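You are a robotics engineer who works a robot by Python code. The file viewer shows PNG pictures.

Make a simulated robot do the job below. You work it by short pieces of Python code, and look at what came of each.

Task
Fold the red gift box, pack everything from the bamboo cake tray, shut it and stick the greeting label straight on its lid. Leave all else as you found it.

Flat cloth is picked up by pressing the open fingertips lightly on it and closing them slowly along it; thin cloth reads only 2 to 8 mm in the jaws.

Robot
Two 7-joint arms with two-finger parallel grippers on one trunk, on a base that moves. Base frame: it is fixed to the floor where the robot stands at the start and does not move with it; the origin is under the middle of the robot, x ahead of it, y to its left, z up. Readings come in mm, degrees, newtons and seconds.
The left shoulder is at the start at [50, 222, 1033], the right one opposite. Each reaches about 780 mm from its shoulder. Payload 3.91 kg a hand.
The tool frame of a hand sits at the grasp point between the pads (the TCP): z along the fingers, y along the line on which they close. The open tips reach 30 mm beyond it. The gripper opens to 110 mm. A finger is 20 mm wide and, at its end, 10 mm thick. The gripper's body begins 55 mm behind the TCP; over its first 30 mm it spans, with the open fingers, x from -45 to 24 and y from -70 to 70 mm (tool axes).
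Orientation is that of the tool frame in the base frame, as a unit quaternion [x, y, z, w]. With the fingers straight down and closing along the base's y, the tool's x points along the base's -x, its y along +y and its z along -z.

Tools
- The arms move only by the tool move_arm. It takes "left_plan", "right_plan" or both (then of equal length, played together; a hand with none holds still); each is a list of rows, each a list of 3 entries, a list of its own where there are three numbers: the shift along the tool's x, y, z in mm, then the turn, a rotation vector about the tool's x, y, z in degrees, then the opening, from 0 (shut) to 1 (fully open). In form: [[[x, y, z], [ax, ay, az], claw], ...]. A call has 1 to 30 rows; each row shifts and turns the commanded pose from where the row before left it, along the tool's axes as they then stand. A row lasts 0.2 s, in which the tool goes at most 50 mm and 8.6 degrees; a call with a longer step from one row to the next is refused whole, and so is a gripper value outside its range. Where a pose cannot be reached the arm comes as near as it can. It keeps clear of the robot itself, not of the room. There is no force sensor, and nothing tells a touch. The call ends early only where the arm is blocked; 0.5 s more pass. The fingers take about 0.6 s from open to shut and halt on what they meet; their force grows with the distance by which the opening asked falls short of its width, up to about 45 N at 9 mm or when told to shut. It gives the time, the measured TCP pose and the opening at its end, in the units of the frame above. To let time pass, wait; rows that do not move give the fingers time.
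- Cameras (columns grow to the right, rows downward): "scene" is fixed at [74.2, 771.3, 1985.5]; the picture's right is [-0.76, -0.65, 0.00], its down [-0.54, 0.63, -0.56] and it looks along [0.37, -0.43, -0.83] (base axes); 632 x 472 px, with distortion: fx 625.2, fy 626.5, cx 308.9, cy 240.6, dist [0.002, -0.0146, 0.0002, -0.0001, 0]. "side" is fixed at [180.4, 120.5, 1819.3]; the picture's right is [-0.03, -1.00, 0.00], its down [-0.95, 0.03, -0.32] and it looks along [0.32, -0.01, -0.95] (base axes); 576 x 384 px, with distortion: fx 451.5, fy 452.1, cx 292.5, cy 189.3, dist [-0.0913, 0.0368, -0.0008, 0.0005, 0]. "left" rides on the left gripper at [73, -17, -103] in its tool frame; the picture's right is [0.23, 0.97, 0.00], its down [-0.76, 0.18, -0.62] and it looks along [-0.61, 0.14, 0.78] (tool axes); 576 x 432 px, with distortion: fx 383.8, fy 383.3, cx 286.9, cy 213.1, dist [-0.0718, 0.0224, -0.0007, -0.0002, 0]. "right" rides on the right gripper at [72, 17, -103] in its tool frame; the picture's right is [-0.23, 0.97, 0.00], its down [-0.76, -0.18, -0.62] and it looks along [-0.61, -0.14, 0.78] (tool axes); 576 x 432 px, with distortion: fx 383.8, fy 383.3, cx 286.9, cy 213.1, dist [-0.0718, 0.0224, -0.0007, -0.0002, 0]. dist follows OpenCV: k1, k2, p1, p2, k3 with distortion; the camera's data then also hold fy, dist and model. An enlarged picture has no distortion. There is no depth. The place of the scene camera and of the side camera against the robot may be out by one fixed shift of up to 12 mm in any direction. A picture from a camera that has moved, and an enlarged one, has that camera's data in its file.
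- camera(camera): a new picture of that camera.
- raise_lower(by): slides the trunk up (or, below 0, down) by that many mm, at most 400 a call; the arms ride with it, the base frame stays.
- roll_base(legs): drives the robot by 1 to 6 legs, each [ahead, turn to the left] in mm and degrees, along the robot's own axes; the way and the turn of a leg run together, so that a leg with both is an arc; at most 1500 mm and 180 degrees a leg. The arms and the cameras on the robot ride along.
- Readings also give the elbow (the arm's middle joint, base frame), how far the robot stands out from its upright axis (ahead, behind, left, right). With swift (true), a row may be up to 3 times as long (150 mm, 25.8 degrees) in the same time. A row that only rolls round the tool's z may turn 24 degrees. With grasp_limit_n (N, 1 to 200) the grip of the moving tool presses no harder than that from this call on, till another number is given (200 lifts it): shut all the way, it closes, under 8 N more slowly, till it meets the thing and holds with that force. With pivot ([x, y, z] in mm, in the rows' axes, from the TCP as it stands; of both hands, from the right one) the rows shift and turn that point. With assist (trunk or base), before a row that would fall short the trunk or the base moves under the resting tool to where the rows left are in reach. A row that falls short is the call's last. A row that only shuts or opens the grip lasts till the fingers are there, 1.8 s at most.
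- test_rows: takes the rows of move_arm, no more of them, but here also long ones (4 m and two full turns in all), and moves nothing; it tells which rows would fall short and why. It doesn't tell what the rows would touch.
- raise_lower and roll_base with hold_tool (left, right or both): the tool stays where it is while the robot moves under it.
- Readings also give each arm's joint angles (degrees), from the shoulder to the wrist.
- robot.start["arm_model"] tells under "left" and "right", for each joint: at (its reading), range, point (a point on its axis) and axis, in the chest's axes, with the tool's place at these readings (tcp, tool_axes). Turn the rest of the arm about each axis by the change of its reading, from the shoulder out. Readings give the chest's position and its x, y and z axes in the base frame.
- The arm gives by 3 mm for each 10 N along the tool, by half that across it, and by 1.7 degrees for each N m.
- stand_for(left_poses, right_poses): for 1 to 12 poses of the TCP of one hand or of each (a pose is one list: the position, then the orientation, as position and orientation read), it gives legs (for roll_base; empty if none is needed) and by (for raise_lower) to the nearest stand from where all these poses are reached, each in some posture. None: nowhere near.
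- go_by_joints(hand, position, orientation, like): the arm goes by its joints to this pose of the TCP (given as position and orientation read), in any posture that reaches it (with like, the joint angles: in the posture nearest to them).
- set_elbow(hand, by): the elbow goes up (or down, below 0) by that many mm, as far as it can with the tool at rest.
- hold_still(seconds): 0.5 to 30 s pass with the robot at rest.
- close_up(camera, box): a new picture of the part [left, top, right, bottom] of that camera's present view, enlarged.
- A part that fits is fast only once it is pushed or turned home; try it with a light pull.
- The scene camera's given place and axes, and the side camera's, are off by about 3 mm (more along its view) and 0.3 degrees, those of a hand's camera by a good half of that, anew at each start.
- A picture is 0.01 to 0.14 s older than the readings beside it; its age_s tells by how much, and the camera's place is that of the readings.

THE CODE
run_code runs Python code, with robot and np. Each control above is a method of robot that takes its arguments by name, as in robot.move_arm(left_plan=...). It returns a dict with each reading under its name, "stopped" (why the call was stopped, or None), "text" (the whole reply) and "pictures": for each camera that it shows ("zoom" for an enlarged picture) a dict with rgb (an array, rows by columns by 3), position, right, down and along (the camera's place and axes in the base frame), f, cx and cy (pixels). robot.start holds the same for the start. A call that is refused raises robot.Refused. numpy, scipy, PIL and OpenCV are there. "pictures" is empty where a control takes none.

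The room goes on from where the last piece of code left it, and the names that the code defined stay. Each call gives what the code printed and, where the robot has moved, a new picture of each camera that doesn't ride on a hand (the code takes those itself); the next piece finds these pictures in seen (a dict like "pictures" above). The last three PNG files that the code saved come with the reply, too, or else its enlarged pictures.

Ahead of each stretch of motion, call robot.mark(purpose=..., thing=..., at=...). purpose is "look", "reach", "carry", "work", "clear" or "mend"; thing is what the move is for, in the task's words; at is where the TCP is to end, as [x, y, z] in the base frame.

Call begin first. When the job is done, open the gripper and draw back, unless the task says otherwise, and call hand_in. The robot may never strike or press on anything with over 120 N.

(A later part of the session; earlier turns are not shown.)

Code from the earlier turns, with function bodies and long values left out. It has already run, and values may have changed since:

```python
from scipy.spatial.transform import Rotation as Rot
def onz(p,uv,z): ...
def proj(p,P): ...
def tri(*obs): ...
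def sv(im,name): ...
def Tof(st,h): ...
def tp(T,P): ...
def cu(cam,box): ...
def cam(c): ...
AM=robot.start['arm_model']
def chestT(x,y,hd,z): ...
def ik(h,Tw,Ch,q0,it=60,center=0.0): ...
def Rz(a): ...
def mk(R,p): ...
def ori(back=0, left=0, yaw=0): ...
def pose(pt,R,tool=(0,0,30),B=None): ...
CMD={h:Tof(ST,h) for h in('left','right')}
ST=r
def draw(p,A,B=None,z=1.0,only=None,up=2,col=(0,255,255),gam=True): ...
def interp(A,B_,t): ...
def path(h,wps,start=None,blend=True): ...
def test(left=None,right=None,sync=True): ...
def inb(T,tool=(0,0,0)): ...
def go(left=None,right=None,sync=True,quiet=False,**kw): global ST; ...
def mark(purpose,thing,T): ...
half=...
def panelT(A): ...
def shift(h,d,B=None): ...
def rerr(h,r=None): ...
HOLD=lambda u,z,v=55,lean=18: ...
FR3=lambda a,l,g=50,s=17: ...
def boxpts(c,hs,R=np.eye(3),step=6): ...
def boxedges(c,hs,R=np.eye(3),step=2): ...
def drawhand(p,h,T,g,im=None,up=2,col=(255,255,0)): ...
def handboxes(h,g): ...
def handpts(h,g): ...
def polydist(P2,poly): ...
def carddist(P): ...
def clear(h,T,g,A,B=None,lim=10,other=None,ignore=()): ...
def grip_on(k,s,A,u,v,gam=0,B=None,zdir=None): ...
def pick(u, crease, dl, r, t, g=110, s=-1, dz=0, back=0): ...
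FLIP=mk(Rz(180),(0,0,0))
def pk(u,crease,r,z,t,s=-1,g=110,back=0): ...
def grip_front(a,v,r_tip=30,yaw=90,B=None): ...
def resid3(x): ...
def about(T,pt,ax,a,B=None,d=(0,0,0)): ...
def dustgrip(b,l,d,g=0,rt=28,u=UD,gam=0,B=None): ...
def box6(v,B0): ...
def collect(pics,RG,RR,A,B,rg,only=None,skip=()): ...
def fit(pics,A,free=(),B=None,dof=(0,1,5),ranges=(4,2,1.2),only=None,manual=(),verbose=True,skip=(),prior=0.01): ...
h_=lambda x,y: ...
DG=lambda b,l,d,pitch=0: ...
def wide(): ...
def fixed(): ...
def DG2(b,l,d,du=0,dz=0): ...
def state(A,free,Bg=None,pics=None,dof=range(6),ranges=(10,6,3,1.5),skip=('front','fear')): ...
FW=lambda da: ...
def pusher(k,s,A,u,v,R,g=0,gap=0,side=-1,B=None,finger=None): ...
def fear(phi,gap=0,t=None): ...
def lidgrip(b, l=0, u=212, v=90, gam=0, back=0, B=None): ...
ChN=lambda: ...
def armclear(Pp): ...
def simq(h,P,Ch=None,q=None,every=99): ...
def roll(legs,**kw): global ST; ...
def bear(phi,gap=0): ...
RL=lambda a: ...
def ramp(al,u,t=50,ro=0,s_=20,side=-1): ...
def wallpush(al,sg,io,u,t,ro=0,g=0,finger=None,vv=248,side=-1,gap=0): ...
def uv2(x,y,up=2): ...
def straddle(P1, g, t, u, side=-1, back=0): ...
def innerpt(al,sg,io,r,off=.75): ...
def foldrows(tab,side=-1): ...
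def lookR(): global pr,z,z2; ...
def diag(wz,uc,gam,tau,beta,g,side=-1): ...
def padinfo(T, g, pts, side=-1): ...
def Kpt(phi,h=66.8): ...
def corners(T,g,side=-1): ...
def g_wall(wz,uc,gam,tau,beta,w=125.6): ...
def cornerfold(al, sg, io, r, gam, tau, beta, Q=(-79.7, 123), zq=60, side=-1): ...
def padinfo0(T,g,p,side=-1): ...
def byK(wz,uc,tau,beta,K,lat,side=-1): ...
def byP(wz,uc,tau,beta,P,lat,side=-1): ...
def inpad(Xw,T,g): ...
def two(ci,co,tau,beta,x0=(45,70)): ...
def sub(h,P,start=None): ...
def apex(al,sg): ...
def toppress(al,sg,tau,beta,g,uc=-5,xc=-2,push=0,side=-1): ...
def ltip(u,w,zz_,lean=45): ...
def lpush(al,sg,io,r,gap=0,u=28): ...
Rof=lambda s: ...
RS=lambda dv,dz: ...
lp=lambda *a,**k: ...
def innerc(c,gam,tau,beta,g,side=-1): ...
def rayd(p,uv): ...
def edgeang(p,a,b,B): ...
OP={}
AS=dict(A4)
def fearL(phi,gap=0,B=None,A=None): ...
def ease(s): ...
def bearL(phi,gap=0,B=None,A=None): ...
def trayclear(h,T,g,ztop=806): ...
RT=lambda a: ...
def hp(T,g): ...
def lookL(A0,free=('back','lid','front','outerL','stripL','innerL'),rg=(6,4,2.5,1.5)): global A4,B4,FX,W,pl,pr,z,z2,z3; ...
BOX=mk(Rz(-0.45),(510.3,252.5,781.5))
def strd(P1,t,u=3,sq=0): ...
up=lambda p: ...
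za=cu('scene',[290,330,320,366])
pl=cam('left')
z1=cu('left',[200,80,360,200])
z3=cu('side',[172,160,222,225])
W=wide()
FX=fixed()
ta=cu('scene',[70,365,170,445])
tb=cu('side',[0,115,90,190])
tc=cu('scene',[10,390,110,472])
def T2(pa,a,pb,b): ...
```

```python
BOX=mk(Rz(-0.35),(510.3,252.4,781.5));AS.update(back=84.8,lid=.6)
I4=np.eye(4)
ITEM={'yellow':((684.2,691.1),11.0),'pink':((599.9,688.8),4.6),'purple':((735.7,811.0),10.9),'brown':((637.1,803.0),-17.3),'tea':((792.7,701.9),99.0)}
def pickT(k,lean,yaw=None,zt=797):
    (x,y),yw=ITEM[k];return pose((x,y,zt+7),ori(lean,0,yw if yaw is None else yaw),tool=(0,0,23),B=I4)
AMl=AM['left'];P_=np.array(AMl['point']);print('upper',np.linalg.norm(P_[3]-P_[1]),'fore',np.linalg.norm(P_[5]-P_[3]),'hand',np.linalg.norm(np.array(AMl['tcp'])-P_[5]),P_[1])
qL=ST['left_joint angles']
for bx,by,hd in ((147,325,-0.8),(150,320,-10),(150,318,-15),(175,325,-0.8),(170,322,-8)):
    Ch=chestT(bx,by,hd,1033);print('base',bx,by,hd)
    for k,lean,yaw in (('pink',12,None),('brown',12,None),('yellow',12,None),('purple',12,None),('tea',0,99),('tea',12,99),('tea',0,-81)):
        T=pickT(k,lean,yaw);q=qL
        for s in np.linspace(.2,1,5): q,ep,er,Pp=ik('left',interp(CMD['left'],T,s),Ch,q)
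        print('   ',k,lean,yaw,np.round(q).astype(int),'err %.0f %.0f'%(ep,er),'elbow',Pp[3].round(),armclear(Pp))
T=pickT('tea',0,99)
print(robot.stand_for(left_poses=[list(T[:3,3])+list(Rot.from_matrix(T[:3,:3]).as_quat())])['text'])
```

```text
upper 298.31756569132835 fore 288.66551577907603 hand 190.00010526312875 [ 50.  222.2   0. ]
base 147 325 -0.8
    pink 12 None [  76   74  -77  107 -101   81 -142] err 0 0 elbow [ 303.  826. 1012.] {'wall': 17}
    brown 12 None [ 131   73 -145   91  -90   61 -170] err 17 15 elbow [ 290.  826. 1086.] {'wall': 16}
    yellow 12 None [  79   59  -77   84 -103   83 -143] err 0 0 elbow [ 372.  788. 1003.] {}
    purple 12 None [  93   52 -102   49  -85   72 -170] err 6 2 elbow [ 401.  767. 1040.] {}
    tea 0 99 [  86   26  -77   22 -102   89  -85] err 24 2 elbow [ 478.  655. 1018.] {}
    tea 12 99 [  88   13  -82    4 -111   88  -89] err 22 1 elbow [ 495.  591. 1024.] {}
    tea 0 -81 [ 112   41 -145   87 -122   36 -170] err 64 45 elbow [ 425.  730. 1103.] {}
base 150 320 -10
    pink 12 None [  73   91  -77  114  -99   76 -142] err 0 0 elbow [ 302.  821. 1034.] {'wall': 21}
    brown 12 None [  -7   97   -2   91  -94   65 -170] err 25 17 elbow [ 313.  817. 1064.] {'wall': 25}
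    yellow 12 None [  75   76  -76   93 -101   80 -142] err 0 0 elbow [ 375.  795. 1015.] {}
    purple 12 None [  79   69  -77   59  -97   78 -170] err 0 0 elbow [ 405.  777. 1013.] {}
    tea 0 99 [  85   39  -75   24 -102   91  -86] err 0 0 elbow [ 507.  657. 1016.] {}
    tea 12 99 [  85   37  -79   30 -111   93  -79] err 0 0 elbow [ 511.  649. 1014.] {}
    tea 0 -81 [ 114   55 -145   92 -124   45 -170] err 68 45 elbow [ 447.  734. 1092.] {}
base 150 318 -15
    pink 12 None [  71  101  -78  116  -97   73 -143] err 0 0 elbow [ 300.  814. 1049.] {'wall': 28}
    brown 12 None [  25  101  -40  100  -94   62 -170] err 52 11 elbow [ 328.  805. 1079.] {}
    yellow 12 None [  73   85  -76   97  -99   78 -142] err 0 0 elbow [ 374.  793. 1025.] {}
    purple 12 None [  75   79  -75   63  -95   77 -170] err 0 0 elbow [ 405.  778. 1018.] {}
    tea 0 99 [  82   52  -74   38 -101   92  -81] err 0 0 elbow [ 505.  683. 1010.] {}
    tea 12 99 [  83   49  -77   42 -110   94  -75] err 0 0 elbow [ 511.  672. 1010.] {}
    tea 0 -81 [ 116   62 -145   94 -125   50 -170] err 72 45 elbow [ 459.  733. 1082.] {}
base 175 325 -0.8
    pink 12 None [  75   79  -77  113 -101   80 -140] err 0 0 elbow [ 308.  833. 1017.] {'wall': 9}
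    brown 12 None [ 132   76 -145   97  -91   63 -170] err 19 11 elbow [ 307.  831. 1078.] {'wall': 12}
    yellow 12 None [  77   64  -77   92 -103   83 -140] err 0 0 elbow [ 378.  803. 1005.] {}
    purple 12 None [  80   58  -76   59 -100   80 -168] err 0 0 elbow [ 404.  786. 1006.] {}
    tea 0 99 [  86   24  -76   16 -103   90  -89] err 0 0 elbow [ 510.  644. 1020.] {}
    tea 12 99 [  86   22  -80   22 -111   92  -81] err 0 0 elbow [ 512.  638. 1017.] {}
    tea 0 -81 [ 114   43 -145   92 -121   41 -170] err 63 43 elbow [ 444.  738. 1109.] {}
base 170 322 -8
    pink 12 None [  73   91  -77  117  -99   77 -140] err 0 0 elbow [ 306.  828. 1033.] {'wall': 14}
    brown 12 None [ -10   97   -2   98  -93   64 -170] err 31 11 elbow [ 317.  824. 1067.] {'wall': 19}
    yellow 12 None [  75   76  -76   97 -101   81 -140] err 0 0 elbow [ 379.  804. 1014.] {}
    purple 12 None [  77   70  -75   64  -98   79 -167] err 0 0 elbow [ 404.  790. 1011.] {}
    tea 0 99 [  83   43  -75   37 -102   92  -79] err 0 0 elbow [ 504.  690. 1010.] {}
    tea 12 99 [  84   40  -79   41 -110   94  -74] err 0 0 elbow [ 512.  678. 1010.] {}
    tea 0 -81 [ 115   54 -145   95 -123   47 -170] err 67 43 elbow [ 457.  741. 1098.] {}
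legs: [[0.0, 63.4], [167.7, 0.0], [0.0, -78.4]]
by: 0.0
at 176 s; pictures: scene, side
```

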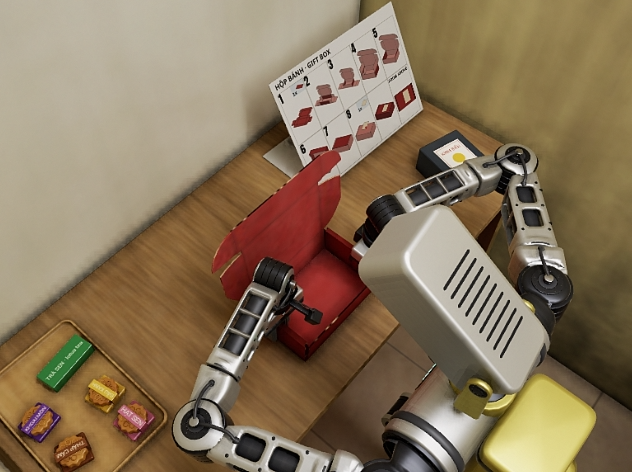

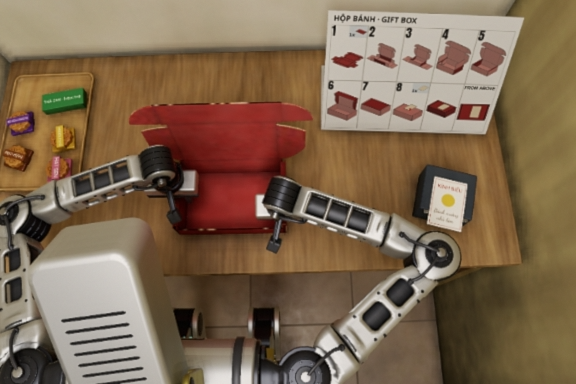

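```python
def lidgripR(A,u=212,v=90,gam=15,back=0,B=None):
    return grip_on('lid',-1,A,u,v,gam,B=B)@FLIP@mk(np.eye(3),(0,0,-back))
print(lidgripR(AS)[:3,:3].round(2))
for gam in (15,-15): print(gam,lidgripR(AS,gam=gam)[:3,2].round(2))
TRpark=lidgripR(AS,gam=-15,back=115)
print(inb(TRpark,(0,0,30)),clear('right',TRpark,40,AS,lim=40))
PR=[(CMD['right'],16),(shift('right',(0,0,4)),26)]
PR+=path('right',[(shift('right',(0,0,62)),26,22,22),(TRpark,40,30)],start=PR[-1])
def prepick(k,lean,yaw=None,h=55): return mk(np.eye(3),(0,0,h))@pickT(k,lean,yaw)
PL=path('left',[(shift('left',(0,0,76)),26,26,20),(pose((25,300,100),ori(10,0,3)),60,45,60),(prepick('pink',12),74,40)])
print(len(PL),len(PR))
for h,P in (('left',PL),('right',PR)):
    for i,(T,g) in enumerate(P):
        c=clear(h,T,g,AS,lim=8)
        if c: print(h,i,c)
qL=simq('left',PL,every=4);qR=simq('right',PR,every=4);print(test(PL,PR,sync=False))
Ch2=chestT(149.2,316.3,-15,1033)
qL2=simq('left',[PL[-1],(pickT('pink',12),74)],Ch2,qL,every=1);qR2=simq('right',[PR[-1],(lidgripR(AS,gam=-15),0)],Ch2,qR,every=1)
print(clear('right',lidgripR(AS,gam=-15),3,AS,lim=30))
```

```text
[[ 0.1  1.   0. ]
 [-0.3 -0.   1. ]
 [ 1.  -0.1  0.3]]
15 [0.  1.  0.3]
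-15 [-0.   1.  -0.3]
[  90.7 -201.1  165.2] {'tip-1>dustR': 30.9}
11 20
left 0 {'tip+1>fearL': 6.7, 'tip+1>bearL': 6.5, 'tip+1>outerL': 4.8, 'fin+1>outerL': 4.8, 'tip+1>stripL': 5.6, 'fin+1>stripL': 5.6, 'tip-1>innerL': 7.5}
left 1 {'tip+1>outerL': 5.2, 'tip+1>stripL': 6.0}
right 0 {'tip+1>fearR': 6.7, 'fin+1>fearR': 6.7, 'tip-1>fearR': 6.3, 'fin-1>fearR': 6.4, 'tip-1>outerR': 2.9, 'fin-1>outerR': 2.9, 'fin+1>stripR': 2.6, 'fin-1>stripR': 3.7, 'tip+1>innerR': 1.8, 'fin+1>innerR': 1.8}
right 1 {'tip-1>outerR': 7.9, 'fin-1>outerR': 7.9, 'fin+1>stripR': 7.4, 'tip+1>innerR': 6.8, 'fin+1>innerR': 6.8}
right 2 {'tip-1>outerR': 7.9, 'tip+1>stripR': 7.4, 'tip+1>innerR': 6.8}
right 3 {'tip+1>stripR': 7.9, 'tip+1>innerR': 7.4}
right 10 {'rail>dustR': 5.0, 'house>dustR': 7.5}
right 11 {'rail>dustR': 0.2}
right 14 {'tip+1>dustR': 7.3}
right 15 {'tip+1>dustR': 0.8}
right 16 {'tip+1>dustR': 3.2}
   left 0 [  83   23  -79   97  -96   99 -106] err 0 0 elbow [ 418.  639. 1000.]
   left 4 [  87   38  -74  106  -93  103 -112] err 0 0 elbow [ 385.  711. 1025.]
   left 8 [  84   60  -72  102  -99   95 -135] err 0 0 elbow [ 306.  792. 1020.]
   left 10 [  82   62  -73   90 -100   90 -148] err 0 0 elbow [ 295.  799. 1017.]
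   arm clearance {}
   right 0 [  87   54  -87  124  -98   89 -111] err 0 0 elbow [ 318. -129. 1023.]
   right 4 [  93   54  -82  120  -87   95 -111] err 0 0 elbow [ 318. -129. 1045.]
   right 8 [  90   56  -78  100  -69   95 -111] err 0 0 elbow [ 310. -135. 1038.]
   right 12 [  86   55  -77   79  -52   97 -106] err 0 0 elbow [ 313. -133. 1026.]
   right 16 [ 82  54 -75  61 -36  98 -96] err 0 0 elbow [ 318. -128. 1011.]
   right 19 [ 78  54 -73  53 -25  94 -85] err 0 0 elbow [ 316. -128.  999.]
   arm clearance {}
20 rows: every row is in reach
   left 0 [  77  101  -72  116  -92   84 -145] err 0 0 elbow [ 298.  813. 1047.]
   left 1 [  73  101  -79  116  -97   73 -144] err 0 0 elbow [ 299.  813. 1047.]
   arm clearance {'wall': 30}
   right 0 [ 79  42 -74  60 -26  90 -82] err 0 0 elbow [ 315. -150.  993.]
   right 1 [ 75  38 -76  76 -29  71 -79] err 0 0 elbow [ 326. -137.  973.]
   arm clearance {}
{'tip+1>lidR': 0.7, 'fin+1>lidR': 4.5, 'tip-1>lidR': 0.7, 'fin-1>lidR': 4.5, 'tip+1>dustR': 0.8, 'fin+1>dustR': 1.6, 'tip-1>dustR': 0.0, 'fin-1>dustR': 0.0, 'rail>dustR': 1.9, 'house>dustR': 12.4, 'cam>tearR': 10.0}
at 176 s; pictures: scene, side
```

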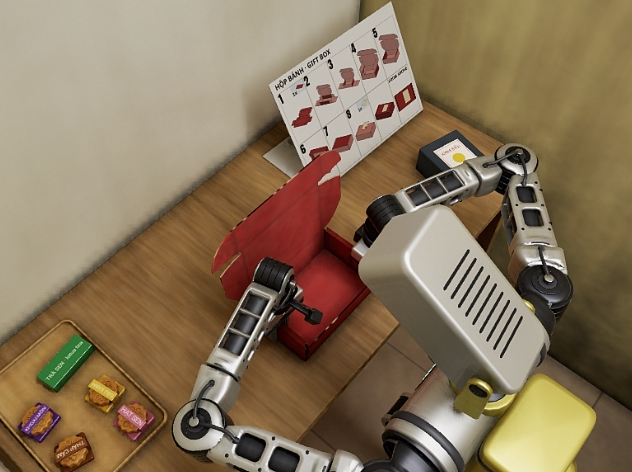

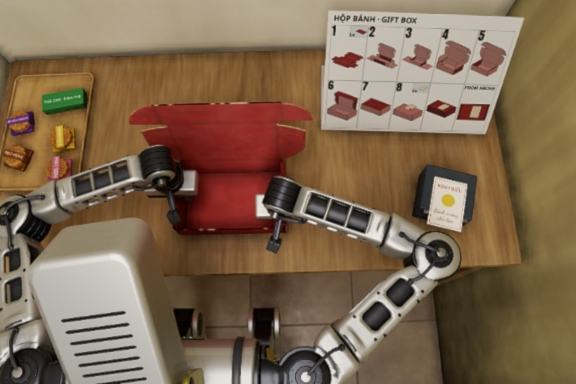

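```python
LG=dict(u=208,v=95,gam=-5)
TRpark=lidgripR(AS,back=108,**LG)
print(inb(TRpark,(0,0,30)),clear('right',TRpark,40,AS,lim=60),clear('right',lidgripR(AS,**LG),3,AS,lim=40))
T1=shift('right',(0,0,62))
Rm=(np.linalg.inv(BOX)@interp(T1,TRpark,.55))[:3,:3]
PR=[(CMD['right'],16),(shift('right',(0,0,4)),26)]
PR+=path('right',[(T1,26,22,20),(pose((18,-208,122),Rm),34,40,40),(TRpark,40,30)],start=PR[-1])
bad=False
for i,(T,g) in enumerate(PR):
    c=clear('right',T,g,AS,lim=14)
    if c and i>4: print(i,c);bad=bad or min(c.values())<9
qR=simq('right',PR,every=6);t=test(PL,PR,sync=False);print(t,len(PR))
if not bad and 'every row is in reach' in t:
    mark('reach','pink mooncake on the bamboo cake tray',PL[-1][0])
    go(PL,PR,sync=False)
    W=wide();FX=fixed();z1=cu('scene',[305,235,365,295]);pl=cam('left')
    B4,A4=state(AS,['back','lid'],BOX,W+FX,dof=(0,1,5),skip=('fear','bear'),ranges=(4,2.5,1.5))
    sv(draw(W[0],A4,B4),'a.png');sv(up(z1),'b.png');sv(up(pl),'c.png')
```

```text
[  88.7 -202.6  140.9] {'tip+1>dustR': 45.2, 'tip-1>dustR': 34.1} {'tip+1>lidR': 0.7, 'fin+1>lidR': 12.0, 'tip-1>lidR': 0.7, 'fin-1>lidR': 12.0, 'tip+1>dustR': 0.9, 'fin+1>dustR': 3.1, 'tip-1>dustR': 0.0, 'fin-1>dustR': 0.0, 'rail>dustR': 9.2, 'house>dustR': 24.1, 'motor>dustR': 39.6, 'cam>tearR': 29.0}
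   right 0 [  87   54  -87  124  -98   89 -111] err 0 0 elbow [ 318. -129. 1023.]
   right 6 [  92   57  -80  111  -78   95 -115] err 0 0 elbow [ 304. -140. 1041.]
   right 12 [  85   58  -77   75  -50  101 -116] err 0 0 elbow [ 302. -141. 1022.]
   right 18 [  75   52  -75   50  -24  100 -100] err 0 0 elbow [ 319. -124.  988.]
   right 20 [ 71  53 -73  49 -15  95 -92] err 0 0 elbow [ 315. -125.  975.]
   arm clearance {}
21 rows: every row is in reach 21
stopped None t 181.1 chest [84.6, 324.5, 1034.6] out [579.0, 293.0, 540.0, 526.0]
  left tip(box) [ 89.9 440.   69.8] meas-cmd(box) [ 1.4  2.8 -0.9] ang 0.4 w 73.7 q [  84   62  -75   90 -100   89 -149] elbow [296.6, 798.9, 1022.4]
  right tip(box) [  89.2 -202.4  140.9] meas-cmd(box) [ 0.8  0.2 -0.1] ang 0.5 w 40.1 q [ 69  52 -69  48 -18  96 -91] elbow [316.9, -124.8, 974.5]
pose [510.2 252.6 781.5] yaw -0.31 pitch 0.0 roll 0.0 {'back': 85.5, 'lid': -0.0} n 725 med 0.31 {'frontL': 56, 'frontR': 56, 'dustL': 129, 'dustR': 54, 'tuckL': 80, 'tuckR': 63, 'tearL': 53, 'tearR': 55, 'outerL': 47, 'stripL': 3, 'stripR': 2, 'slot1R': 5, 'slot2R': 1, 'slot1L': 11, 'slot2L': 8, 'innerL': 1, 'innerR': 4}
[[-76.9, 124.1, 0.0], [-76.7, -123.9, 0.0], [76.5, 124.2, 0.0], [76.7, -123.8, 0.0]]
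at 181 s; pictures: scene, side, a.png, b.png, c.png
```

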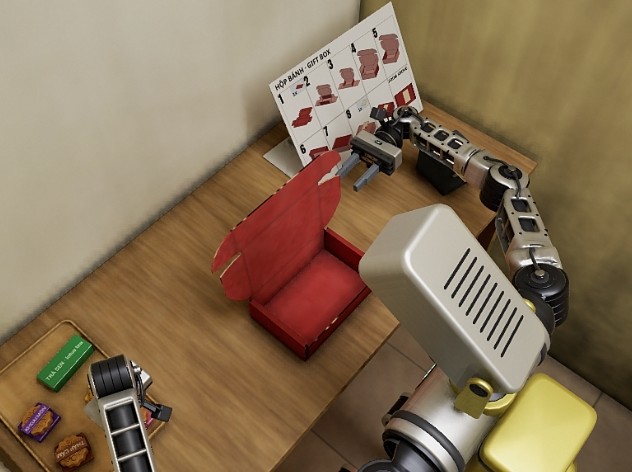

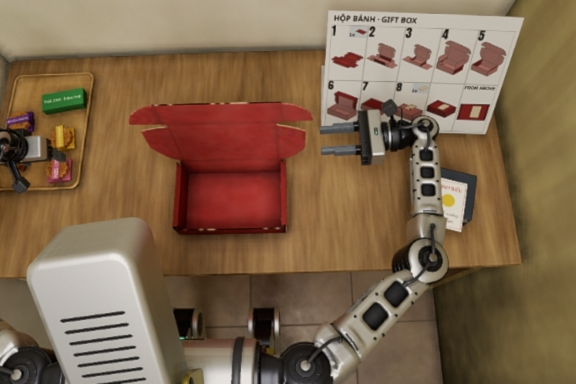

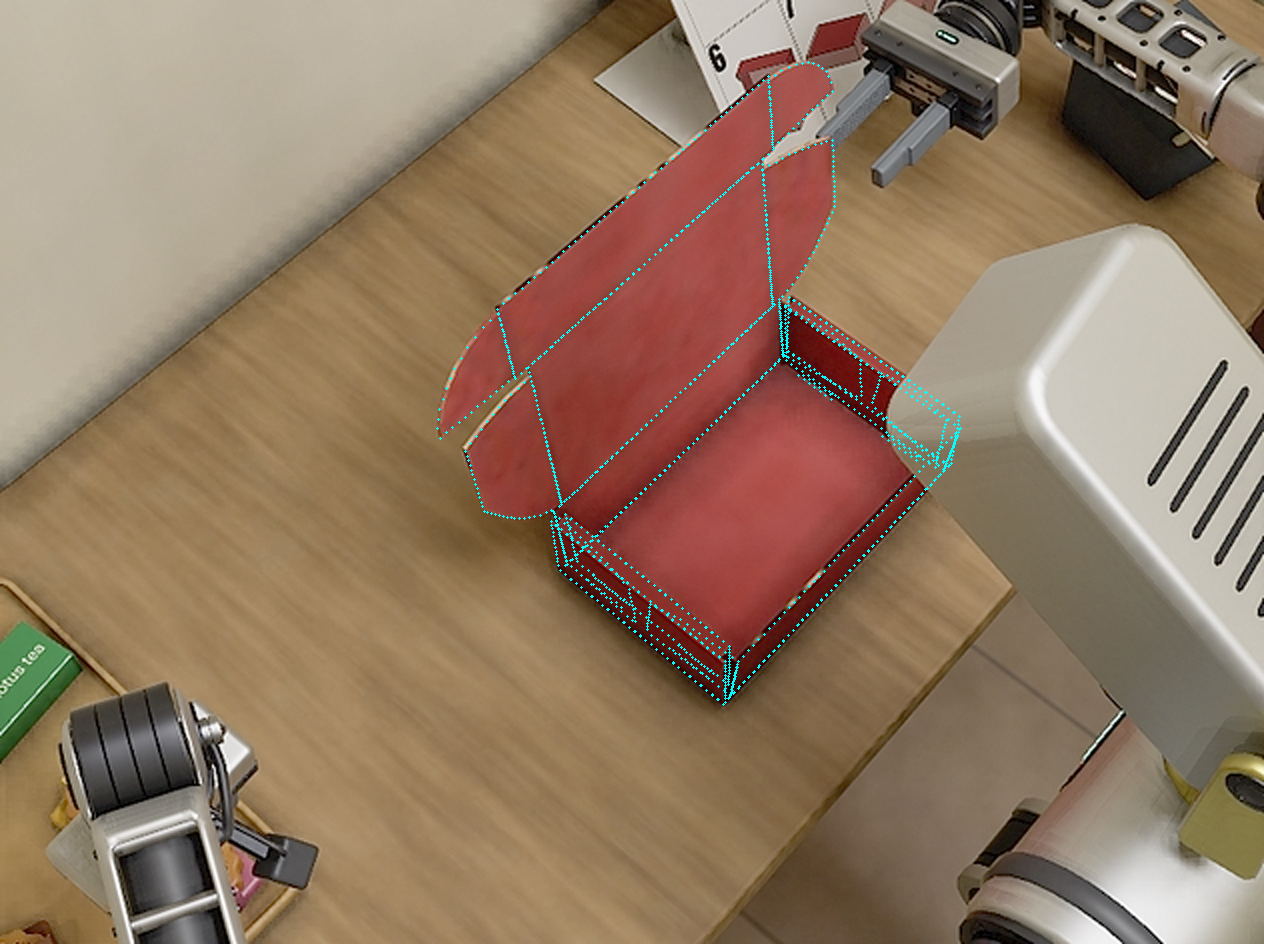

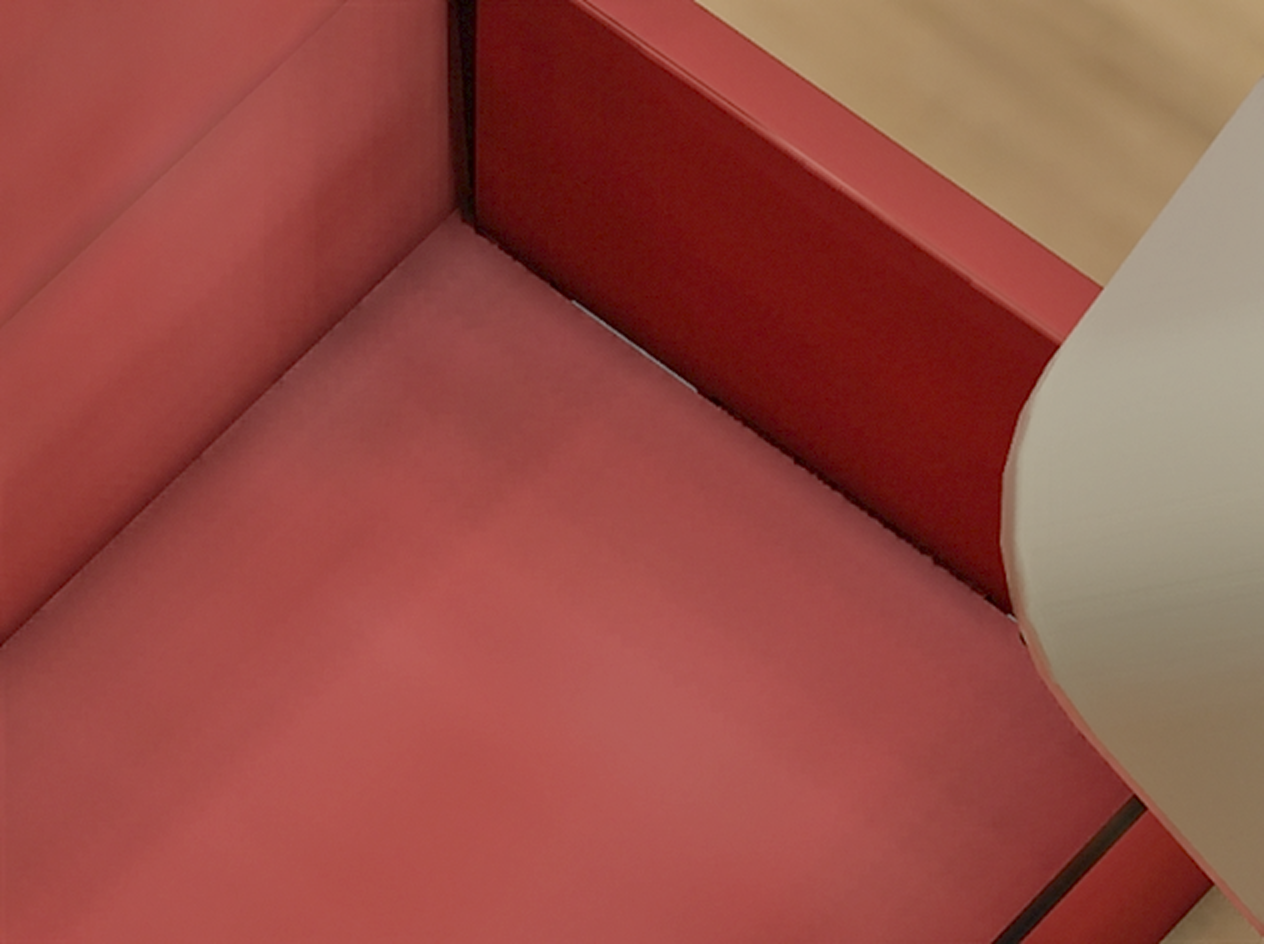

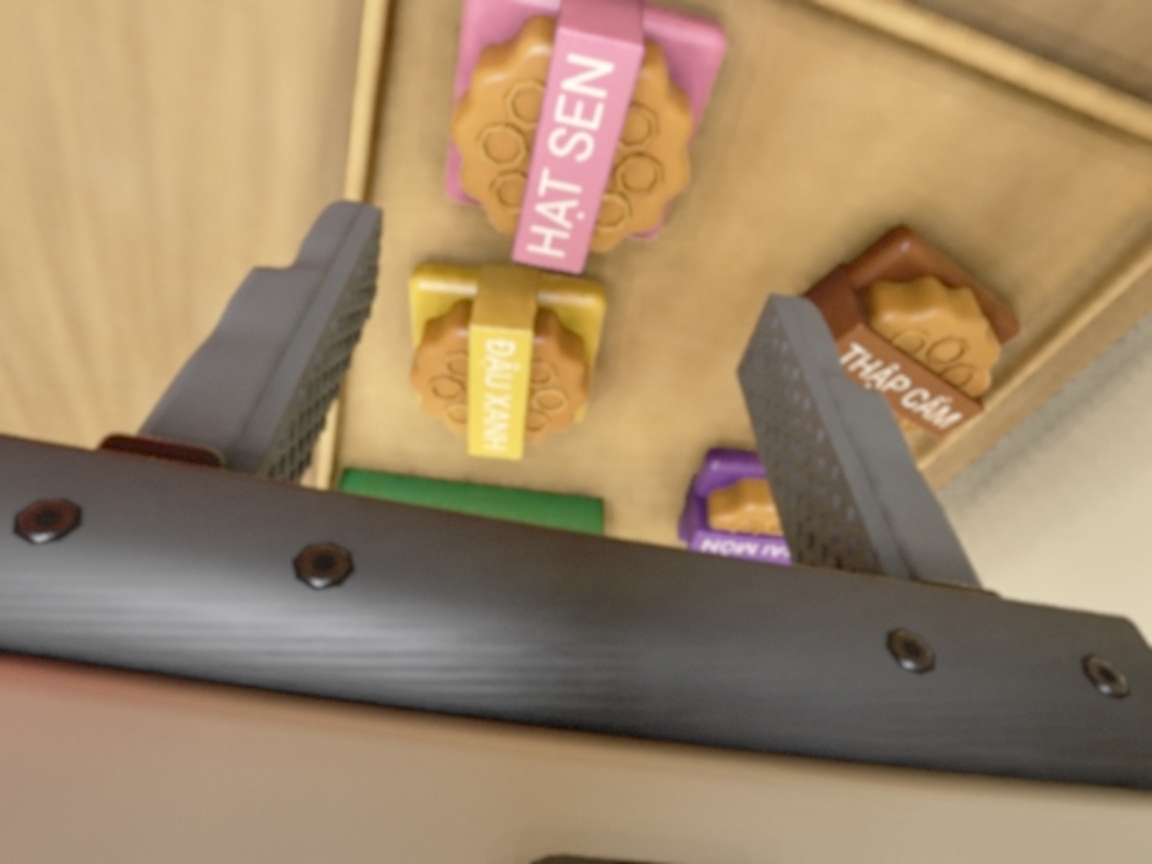

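```python
C=np.array([onz(pl,uv2(*a),812.5) for a in [(513,261),(582,273),(643,45),(556,29)]]);print('pink',C.round(1).tolist(),C.mean(0).round(1))
C=np.array([onz(pl,uv2(*a),812.5) for a in [(469,453),(522,458),(531,331),(471,324)]]);print('yellow',C.round(1).tolist(),C.mean(0).round(1))
BOX=mk(Rz(-0.31),(510.2,252.6,781.5));AS.update(back=85.2,lid=.3)
c0={h:Tof(ST,h) for h in('left','right')}
mark('reach','items on the bamboo cake tray',CMD['left'])
roll([[66,-14.2]],hold_tool='both')
for h in c0: print(h,(Tof(ST,h)[:3,3]-c0[h][:3,3]).round(1),(Tof(ST,h)[:3,3]-CMD[h][:3,3]).round(1),rerr(h).round(1),ST[h+'_joint angles'],ST[h+'_elbow'])
print(ST['chest position'],ST['stands out'],ST['clock'])
pl=cam('left');sv(up(pl),'c.png')
```

```text
pink [[631.2, 680.8, 812.5], [629.2, 698.6, 812.5], [569.4, 692.3, 812.5], [571.9, 674.8, 812.5]] [600.4 686.6 812.5]
yellow [[715.2, 686.1, 812.5], [711.6, 703.7, 812.5], [653.5, 691.4, 812.5], [656.4, 674.9, 812.5]] [684.2 689.  812.5]
base [82.0, 325.6, -0.8] -> [146.6, 316.3, -15.3] None
left [ 0.7 -4.5  0.5] [ 2.2 -1.7 -0.4] [ 0.2 -0.3 -0.6] [80.0, 100.5, -74.1, 115.4, -92.8, 84.7, -145.5] [299.8, 812.5, 1039.8]
right [-2.6 -2.8  0.2] [-1.8 -2.6  0.1] [-0.   0.  -0.3] [72.5, 41.4, -74.1, 57.0, -18.2, 90.5, -89.2] [307.9, -146.7, 964.9]
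[148.7, 315.1, 1030.0] [603.0, 293.0, 575.0, 470.0] 184.0
at 184 s; pictures: scene, side, c.png
```

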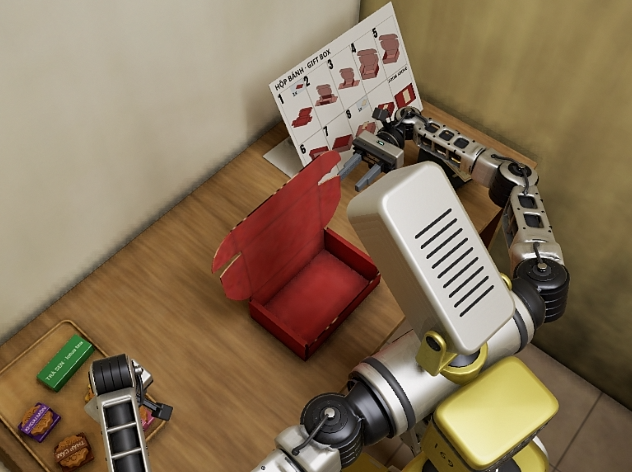

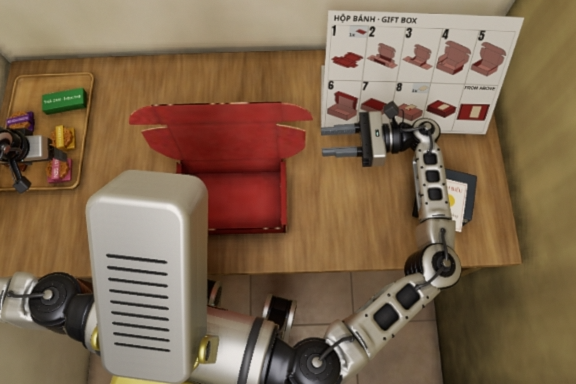

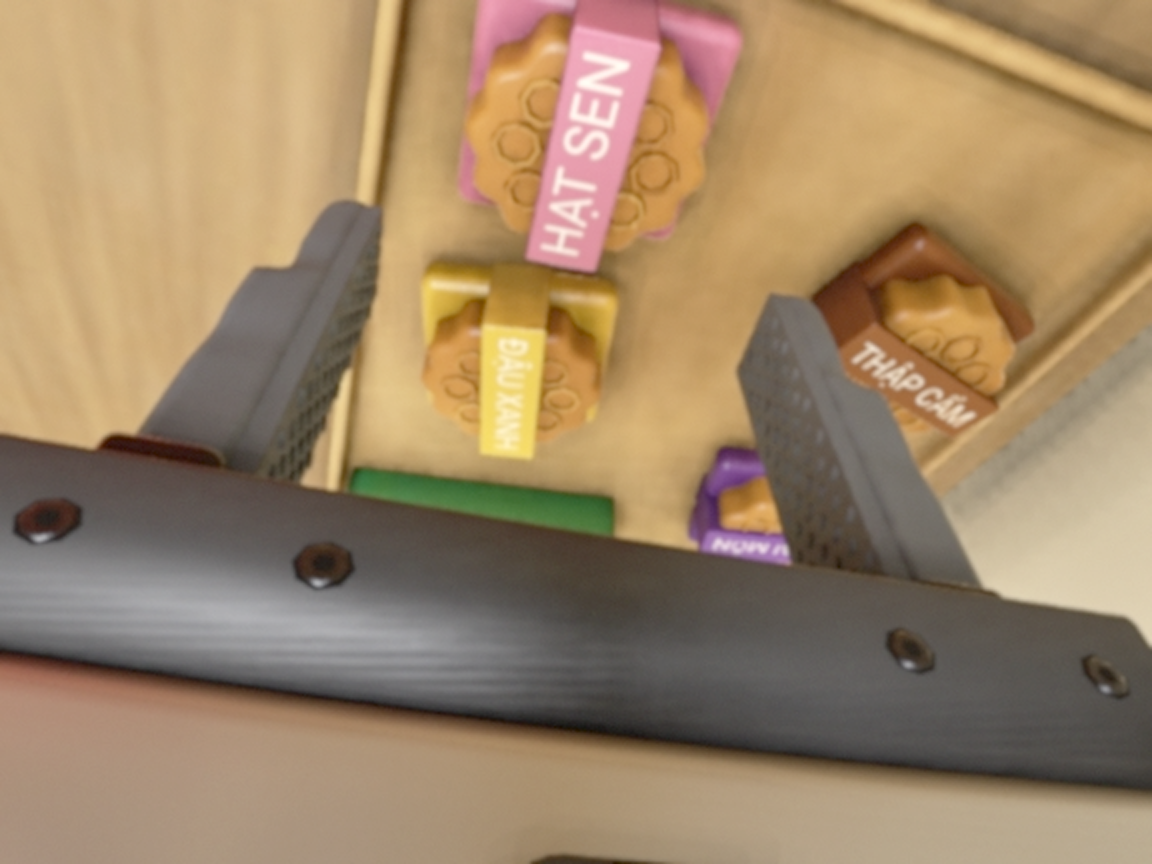

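```python
def nudge(h,d): CMD[h]=mk(CMD[h][:3,:3],CMD[h][:3,3]+np.array(d,float))
nudge('right',(-1.5,-2.2,0));nudge('left',(1.2,-1.5,0))
ITEM['pink']=((600.1,687.8),4.8);ITEM['yellow']=((684.2,690.2),11.2)
def upT(T,h): return mk(np.eye(3),(0,0,h))@T
Tp=pickT('pink',12)
P=path('left',[(upT(Tp,14),74,22),(Tp,74,8)])+[(Tp,0)]
mark('reach','pink mooncake',Tp)
go(P,None,sync=False,grasp_limit_n=15)
pl=cam('left');sv(up(pl),'c.png')
def placeT(u,v,lean,zt=13.0): return pose((u,v,zt+7),ori(lean,0,0),tool=(0,0,23))
def carry(Tp,Tq,ztop=99,g=0,via=(30,285)):
    Ta=upT(Tp,42);Tb=upT(Tq,ztop-inb(Tq,(0,0,30))[2])
    Rm=interp(Ta,Tb,.55)[:3,:3]
    Tv=pose((min(via[0],inb(Tq,(0,0,30))[0]+25),via[1],ztop+2),BOX[:3,:3].T@Rm)
    return path('left',[(Ta,g,20,22),(Tv,g,46,70),(Tb,g,42,14),(upT(Tq,14),g,26),(Tq,g,7)],start=(Tp,g))
def objclear(T,Tp,k,hs,A):
    (x,y),yw=ITEM[k];O=mk(Rz(yw),(x,y,786+hs[2]));Pn=tp(T@np.linalg.inv(Tp)@O,boxpts((0,0,0),hs,np.eye(3),step=5))
    m=99;PT=panelT(A)
    for (kk,s),M_ in PT.items():
        if kk.startswith('slot') or kk=='base': continue
        Q=tp(np.linalg.inv(BOX@M_),Pn);Q[:,1]*=s
        m=min(m,np.hypot(polydist(Q[:,:2],np.array(half[kk],float)),np.maximum(np.abs(Q[:,2]-.75)-.75,0)).min())
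    return round(float(m),1)
Tq=placeT(41,59,12)
PC=carry(Tp,Tq)
for i,(T,g) in enumerate(PC): print(i,inb(T,(0,0,30)).round(),objclear(T,Tp,'pink',(29.5,29.5,13.3),AS),clear('left',T,66,AS,lim=12))
simq('left',PC,every=5);print(test(PC,None,sync=False))
```

```text
stopped None t 186.8 chest [148.9, 315.0, 1030.0] out [602.0, 293.0, 574.0, 470.0]
  left tip(box) [ 89.5 436.6  15.5] meas-cmd(box) [ 0.4  0.8 -0.2] ang 0.9 w 57.2 q [  74  101  -80  116  -97   74 -144] elbow [299.8, 814.0, 1042.6]
  right tip(box) [  87.  -205.6  140.9] meas-cmd(box) [-0.3 -0.6 -0.1] ang 0.3 w 40.1 q [ 72  42 -74  57 -18  90 -89] elbow [307.9, -146.7, 964.9]
0 [ 89. 436.  36.] 99.0 {}
1 [ 87. 430.  54.] 99.0 {}
2 [ 75. 399.  68.] 99.0 {}
3 [ 59. 358.  80.] 99.0 {}
4 [ 44. 317.  91.] 99.0 {}
5 [ 36. 276.  97.] 83.3 {}
6 [ 33. 234. 100.] 47.1 {}
7 [ 35. 192. 100.] 21.2 {}
8 [ 37. 151. 100.] 17.0 {}
9 [ 40. 109.  99.] 15.2 {}
10 [42. 68. 99.] 13.1 {}
11 [42. 59. 78.] 11.0 {}
12 [42. 59. 53.] 8.8 {'fin+1>stripL': 9.5, 'tip+1>innerL': 11.0, 'fin+1>innerL': 9.2}
13 [42. 59. 27.] 6.7 {'fin+1>stripL': 7.4, 'tip+1>innerL': 10.1, 'fin+1>innerL': 6.1}
14 [42. 59. 20.] 6.1 {'fin+1>stripL': 7.4, 'tip+1>innerL': 9.9, 'fin+1>innerL': 5.9}
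15 [42. 59. 13.] 5.5 {'tip+1>table': 11.1, 'tip-1>table': 11.1, 'tip+1>baseL': 9.6, 'tip-1>baseL': 9.6, 'fin+1>stripL': 7.4, 'tip+1>innerL': 9.7, 'fin+1>innerL': 5.6}
   left 0 [  76  102  -78  116  -95   78 -144] err 0 0 elbow [ 297.  811. 1044.]
   left 5 [  83   83  -67  136  -90   98 -110] err 0 0 elbow [ 387.  784. 1031.]
   left 10 [ 87  35 -73 121 -96 106 -82] err 0 0 elbow [ 543.  598. 1023.]
   left 15 [  78   35  -82  121 -109   98  -82] err 0 0 elbow [539. 597. 981.]
   arm clearance {'wall': 31}
16 rows: every row is in reach
at 187 s; pictures: scene, side, c.png
```

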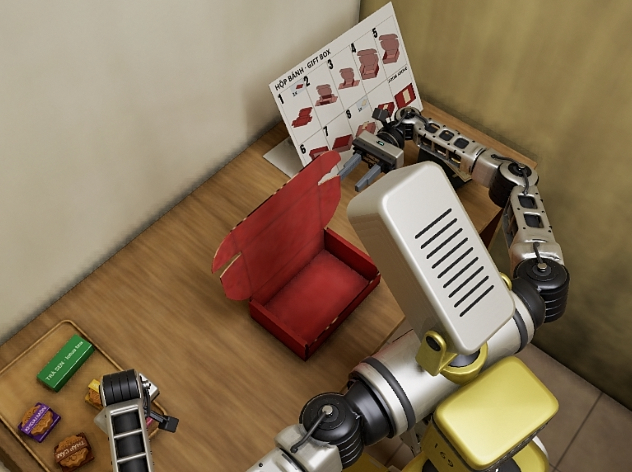

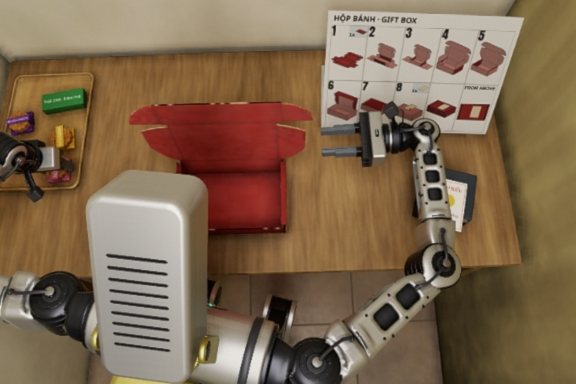

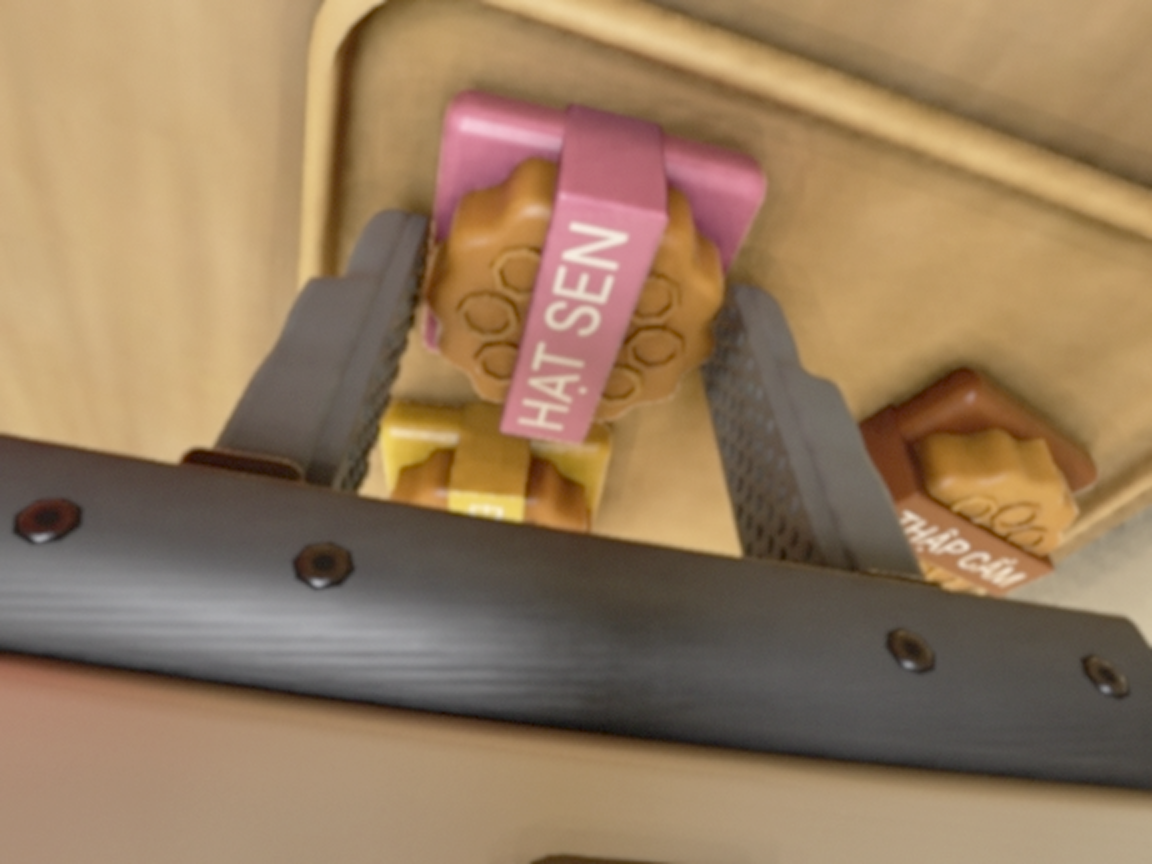

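```python
def lidclear(Pp,A):
    S=np.vstack([np.linspace(Pp[1],Pp[3],12),np.linspace(Pp[3],Pp[5],14)]);R_=np.r_[np.full(10,50),58,58,58,52,np.full(12,45)];m=999
    for (kk,s),M_ in panelT(A).items():
        if kk not in('lid','tuck','dust','tear'): continue
        Q=tp(np.linalg.inv(BOX@M_),S);Q[:,1]*=s
        m=min(m,(np.hypot(polydist(Q[:,:2],np.array(half[kk],float)),Q[:,2])-R_).min())
    return m
def armlid(h,P,A,q=None,Ch=None):
    Ch=ChN() if Ch is None else Ch;q=ST[h+'_joint angles'] if q is None else q;o=[];j4=0
    for T,g in P:
        q,ep,er,Pp=ik(h,T,Ch,q);o.append(lidclear(Pp,A));j4=max(j4,q[3])
    print('arm-lid %.0f at %d, max j4 %.0f'%(min(o),int(np.argmin(o)),j4));return q
armlid('left',PC,AS)
mark('carry','pink mooncake',Tq)
go(PC+[(Tq,65)],None,sync=False)
pl=cam('left');sv(up(pl),'c.png');sv(up(cu('scene',[240,240,380,360])),'a.png')
# next: yellow
def fetch(Tq,Tp,g0,g1,via=(30,285),ztop=86):
    Tb=upT(Tq,ztop-inb(Tq,(0,0,30))[2]);Ta=upT(Tp,45);Rm=interp(Tb,Ta,.45)[:3,:3]
    Tv=pose((min(via[0],inb(Tq,(0,0,30))[0]+25),via[1],ztop+2),BOX[:3,:3].T@Rm)
    return path('left',[(Tb,g0,28,12),(Tv,g1,46,70),(Ta,g1,44,16),(upT(Tp,12),g1,20),(Tp,g1,7)],start=(Tq,g0))
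Tp2=pickT('yellow',12);PF=fetch(Tq,Tp2,65,74);Tq2=placeT(41,-59,12);PC2=carry(Tp2,Tq2)
for i,(T,g) in enumerate(PF):
    c=clear('left',T,g,AS,lim=9)
    if c: print('f',i,c)
for i,(T,g) in enumerate(PC2):
    c=clear('left',T,66,AS,lim=9,other=('right',CMD['right'],40));o=objclear(T,Tp2,'yellow',(29.5,29.5,13.3),AS)
    if c or o<12: print('c',i,o,c)
armlid('left',PF+PC2,AS);simq('left',PF+PC2,every=8);print(test(PF,None,sync=False))
```

```text
arm-lid 40 at 12, max j4 137
stopped None t 190.5 chest [150.3, 316.2, 1034.0] out [603.0, 293.0, 432.0, 470.0]
  left tip(box) [39.  59.5 12.6] meas-cmd(box) [-3.7  0.5 -0.6] ang 0.7 w 64.6 q [  84   35  -89  121 -108   93  -79] elbow [540.3, 599.4, 1008.7]
  right tip(box) [  87.  -205.6  140.9] meas-cmd(box) [-0.3 -0.6 -0.1] ang 0.2 w 40.1 q [ 72  41 -74  57 -18  90 -90] elbow [311.2, -147.2, 966.3]
f 0 {'fin+1>stripL': 7.9, 'fin+1>innerL': 7.1}
c 15 10.9 {}
c 16 8.8 {'fin-1>innerR': 8.9}
c 17 6.7 {'fin-1>stripR': 7.4, 'fin-1>innerR': 6.7}
c 18 6.1 {'fin-1>stripR': 7.4, 'fin-1>innerR': 6.7}
c 19 5.5 {'fin-1>stripR': 7.4, 'fin-1>innerR': 6.7}
arm-lid 10 at 34, max j4 137
   left 0 [  87   35  -86  121 -103   95  -80] err 0 0 elbow [ 544.  598. 1023.]
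   left 8 [  89   89  -79  129  -94   92 -119] err 0 0 elbow [ 358.  798. 1037.]
   left 16 [  83   86  -83   97  -98   81 -142] err 0 0 elbow [ 374.  792. 1032.]
   left 24 [ 92  64 -77 135 -91 100 -91] err 0 0 elbow [ 468.  728. 1044.]
   left 32 [  90   12  -87  100 -102   96  -78] err 0 0 elbow [ 553.  478. 1034.]
   left 35 [  86   12  -90   99 -106   92  -77] err 0 0 elbow [ 552.  479. 1014.]
   arm clearance {}
16 rows: every row is in reach
at 191 s; pictures: scene, side, c.png, a.png
```

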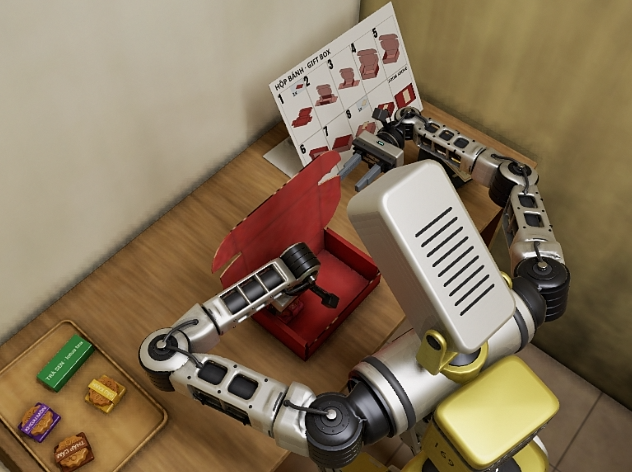

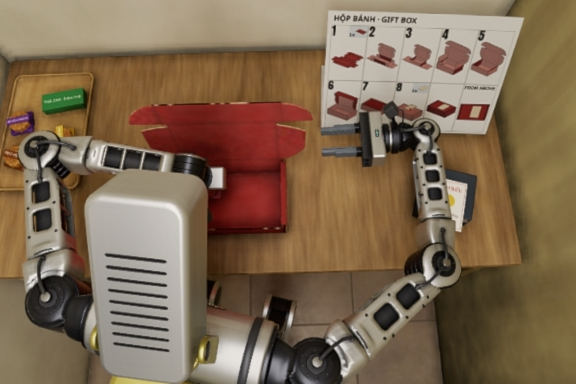

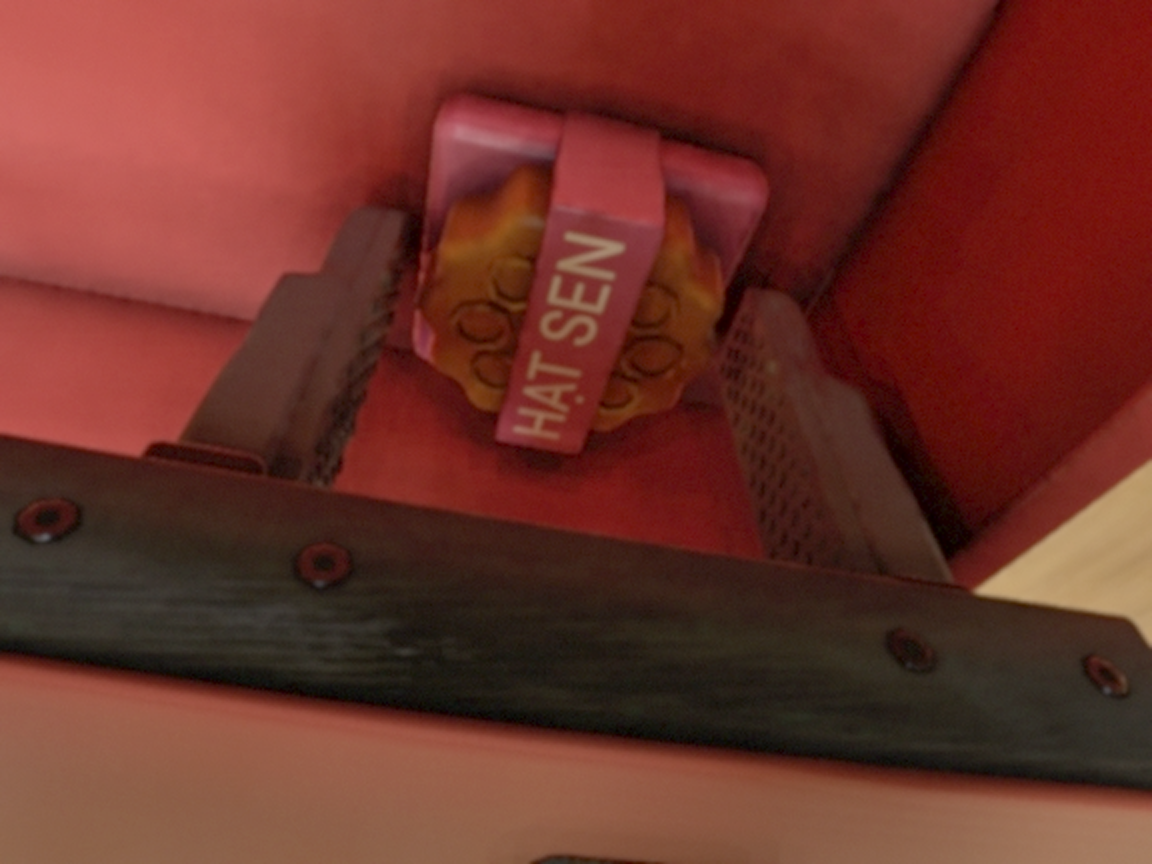

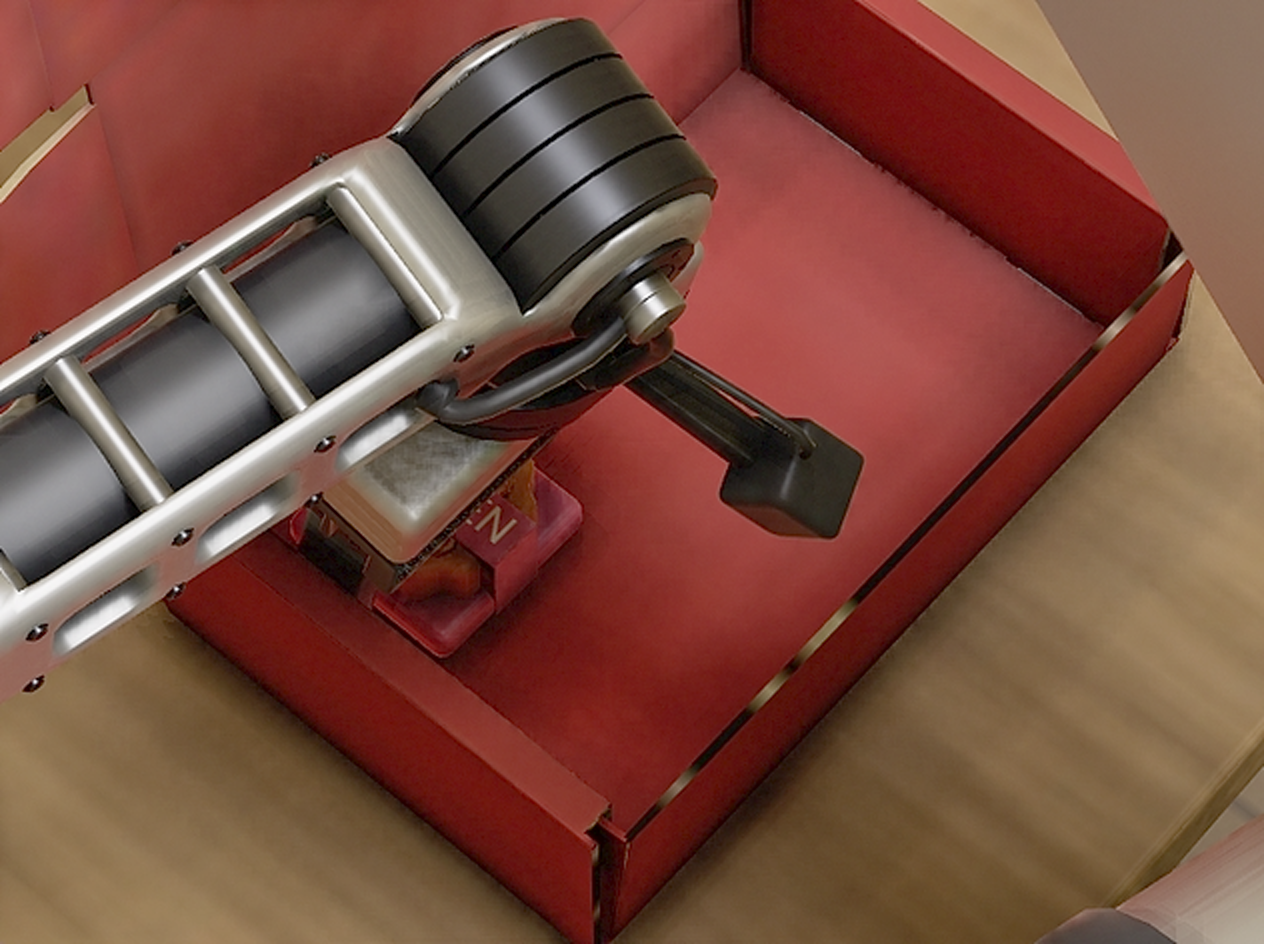

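```python
print(rerr('left'),rerr('right'))
def retrim(h,rv,d): CMD[h]=mk(Rot.from_rotvec(np.radians(rv)).as_matrix()@CMD[h][:3,:3],CMD[h][:3,3]+np.array(d,float))
retrim('left',(0,0,-.55),(-3.3,.5,-.2))
PF=fetch(CMD['left'],Tp2,65,74)
PF=sub('left',PF)
mark('reach','yellow mooncake',Tp2)
go(PF,None,sync=False);print(rerr('left'))
pl=cam('left');sv(up(pl),'c.png')
(x,y),yw=ITEM['yellow'];O=mk(Rz(yw),(x,y,812.5));print(proj(pl,tp(O,[(29.5,8.7,0),(29.5,-8.7,0),(-29.5,-8.7,0),(-29.5,8.7,0)]))*2)
```

```text
[ 0.1 -0.5 -0.5] [-0.   0.1 -0.1]
stopped None t 194.1 chest [150.4, 316.2, 1034.0] out [603.0, 293.0, 570.0, 470.0]
  left tip(box) [174.6 439.7  17.1] meas-cmd(box) [1.4 0.7 1.4] ang 0.5 w 74.0 q [  76   85  -79   96  -99   78 -142] elbow [376.2, 788.5, 1026.6]
  right tip(box) [  87.  -205.6  140.9] meas-cmd(box) [-0.3 -0.6 -0.1] ang 0.2 w 40.1 q [ 72  41 -74  57 -18  90 -90] elbow [311.2, -147.2, 966.3]
[ 0.3 -0.3 -0.2]
[[582.8 432.6]
 [501.9 418.2]
 [560.9 178.7]
 [670.7 203.4]]
at 194 s; pictures: scene, side, c.png
```

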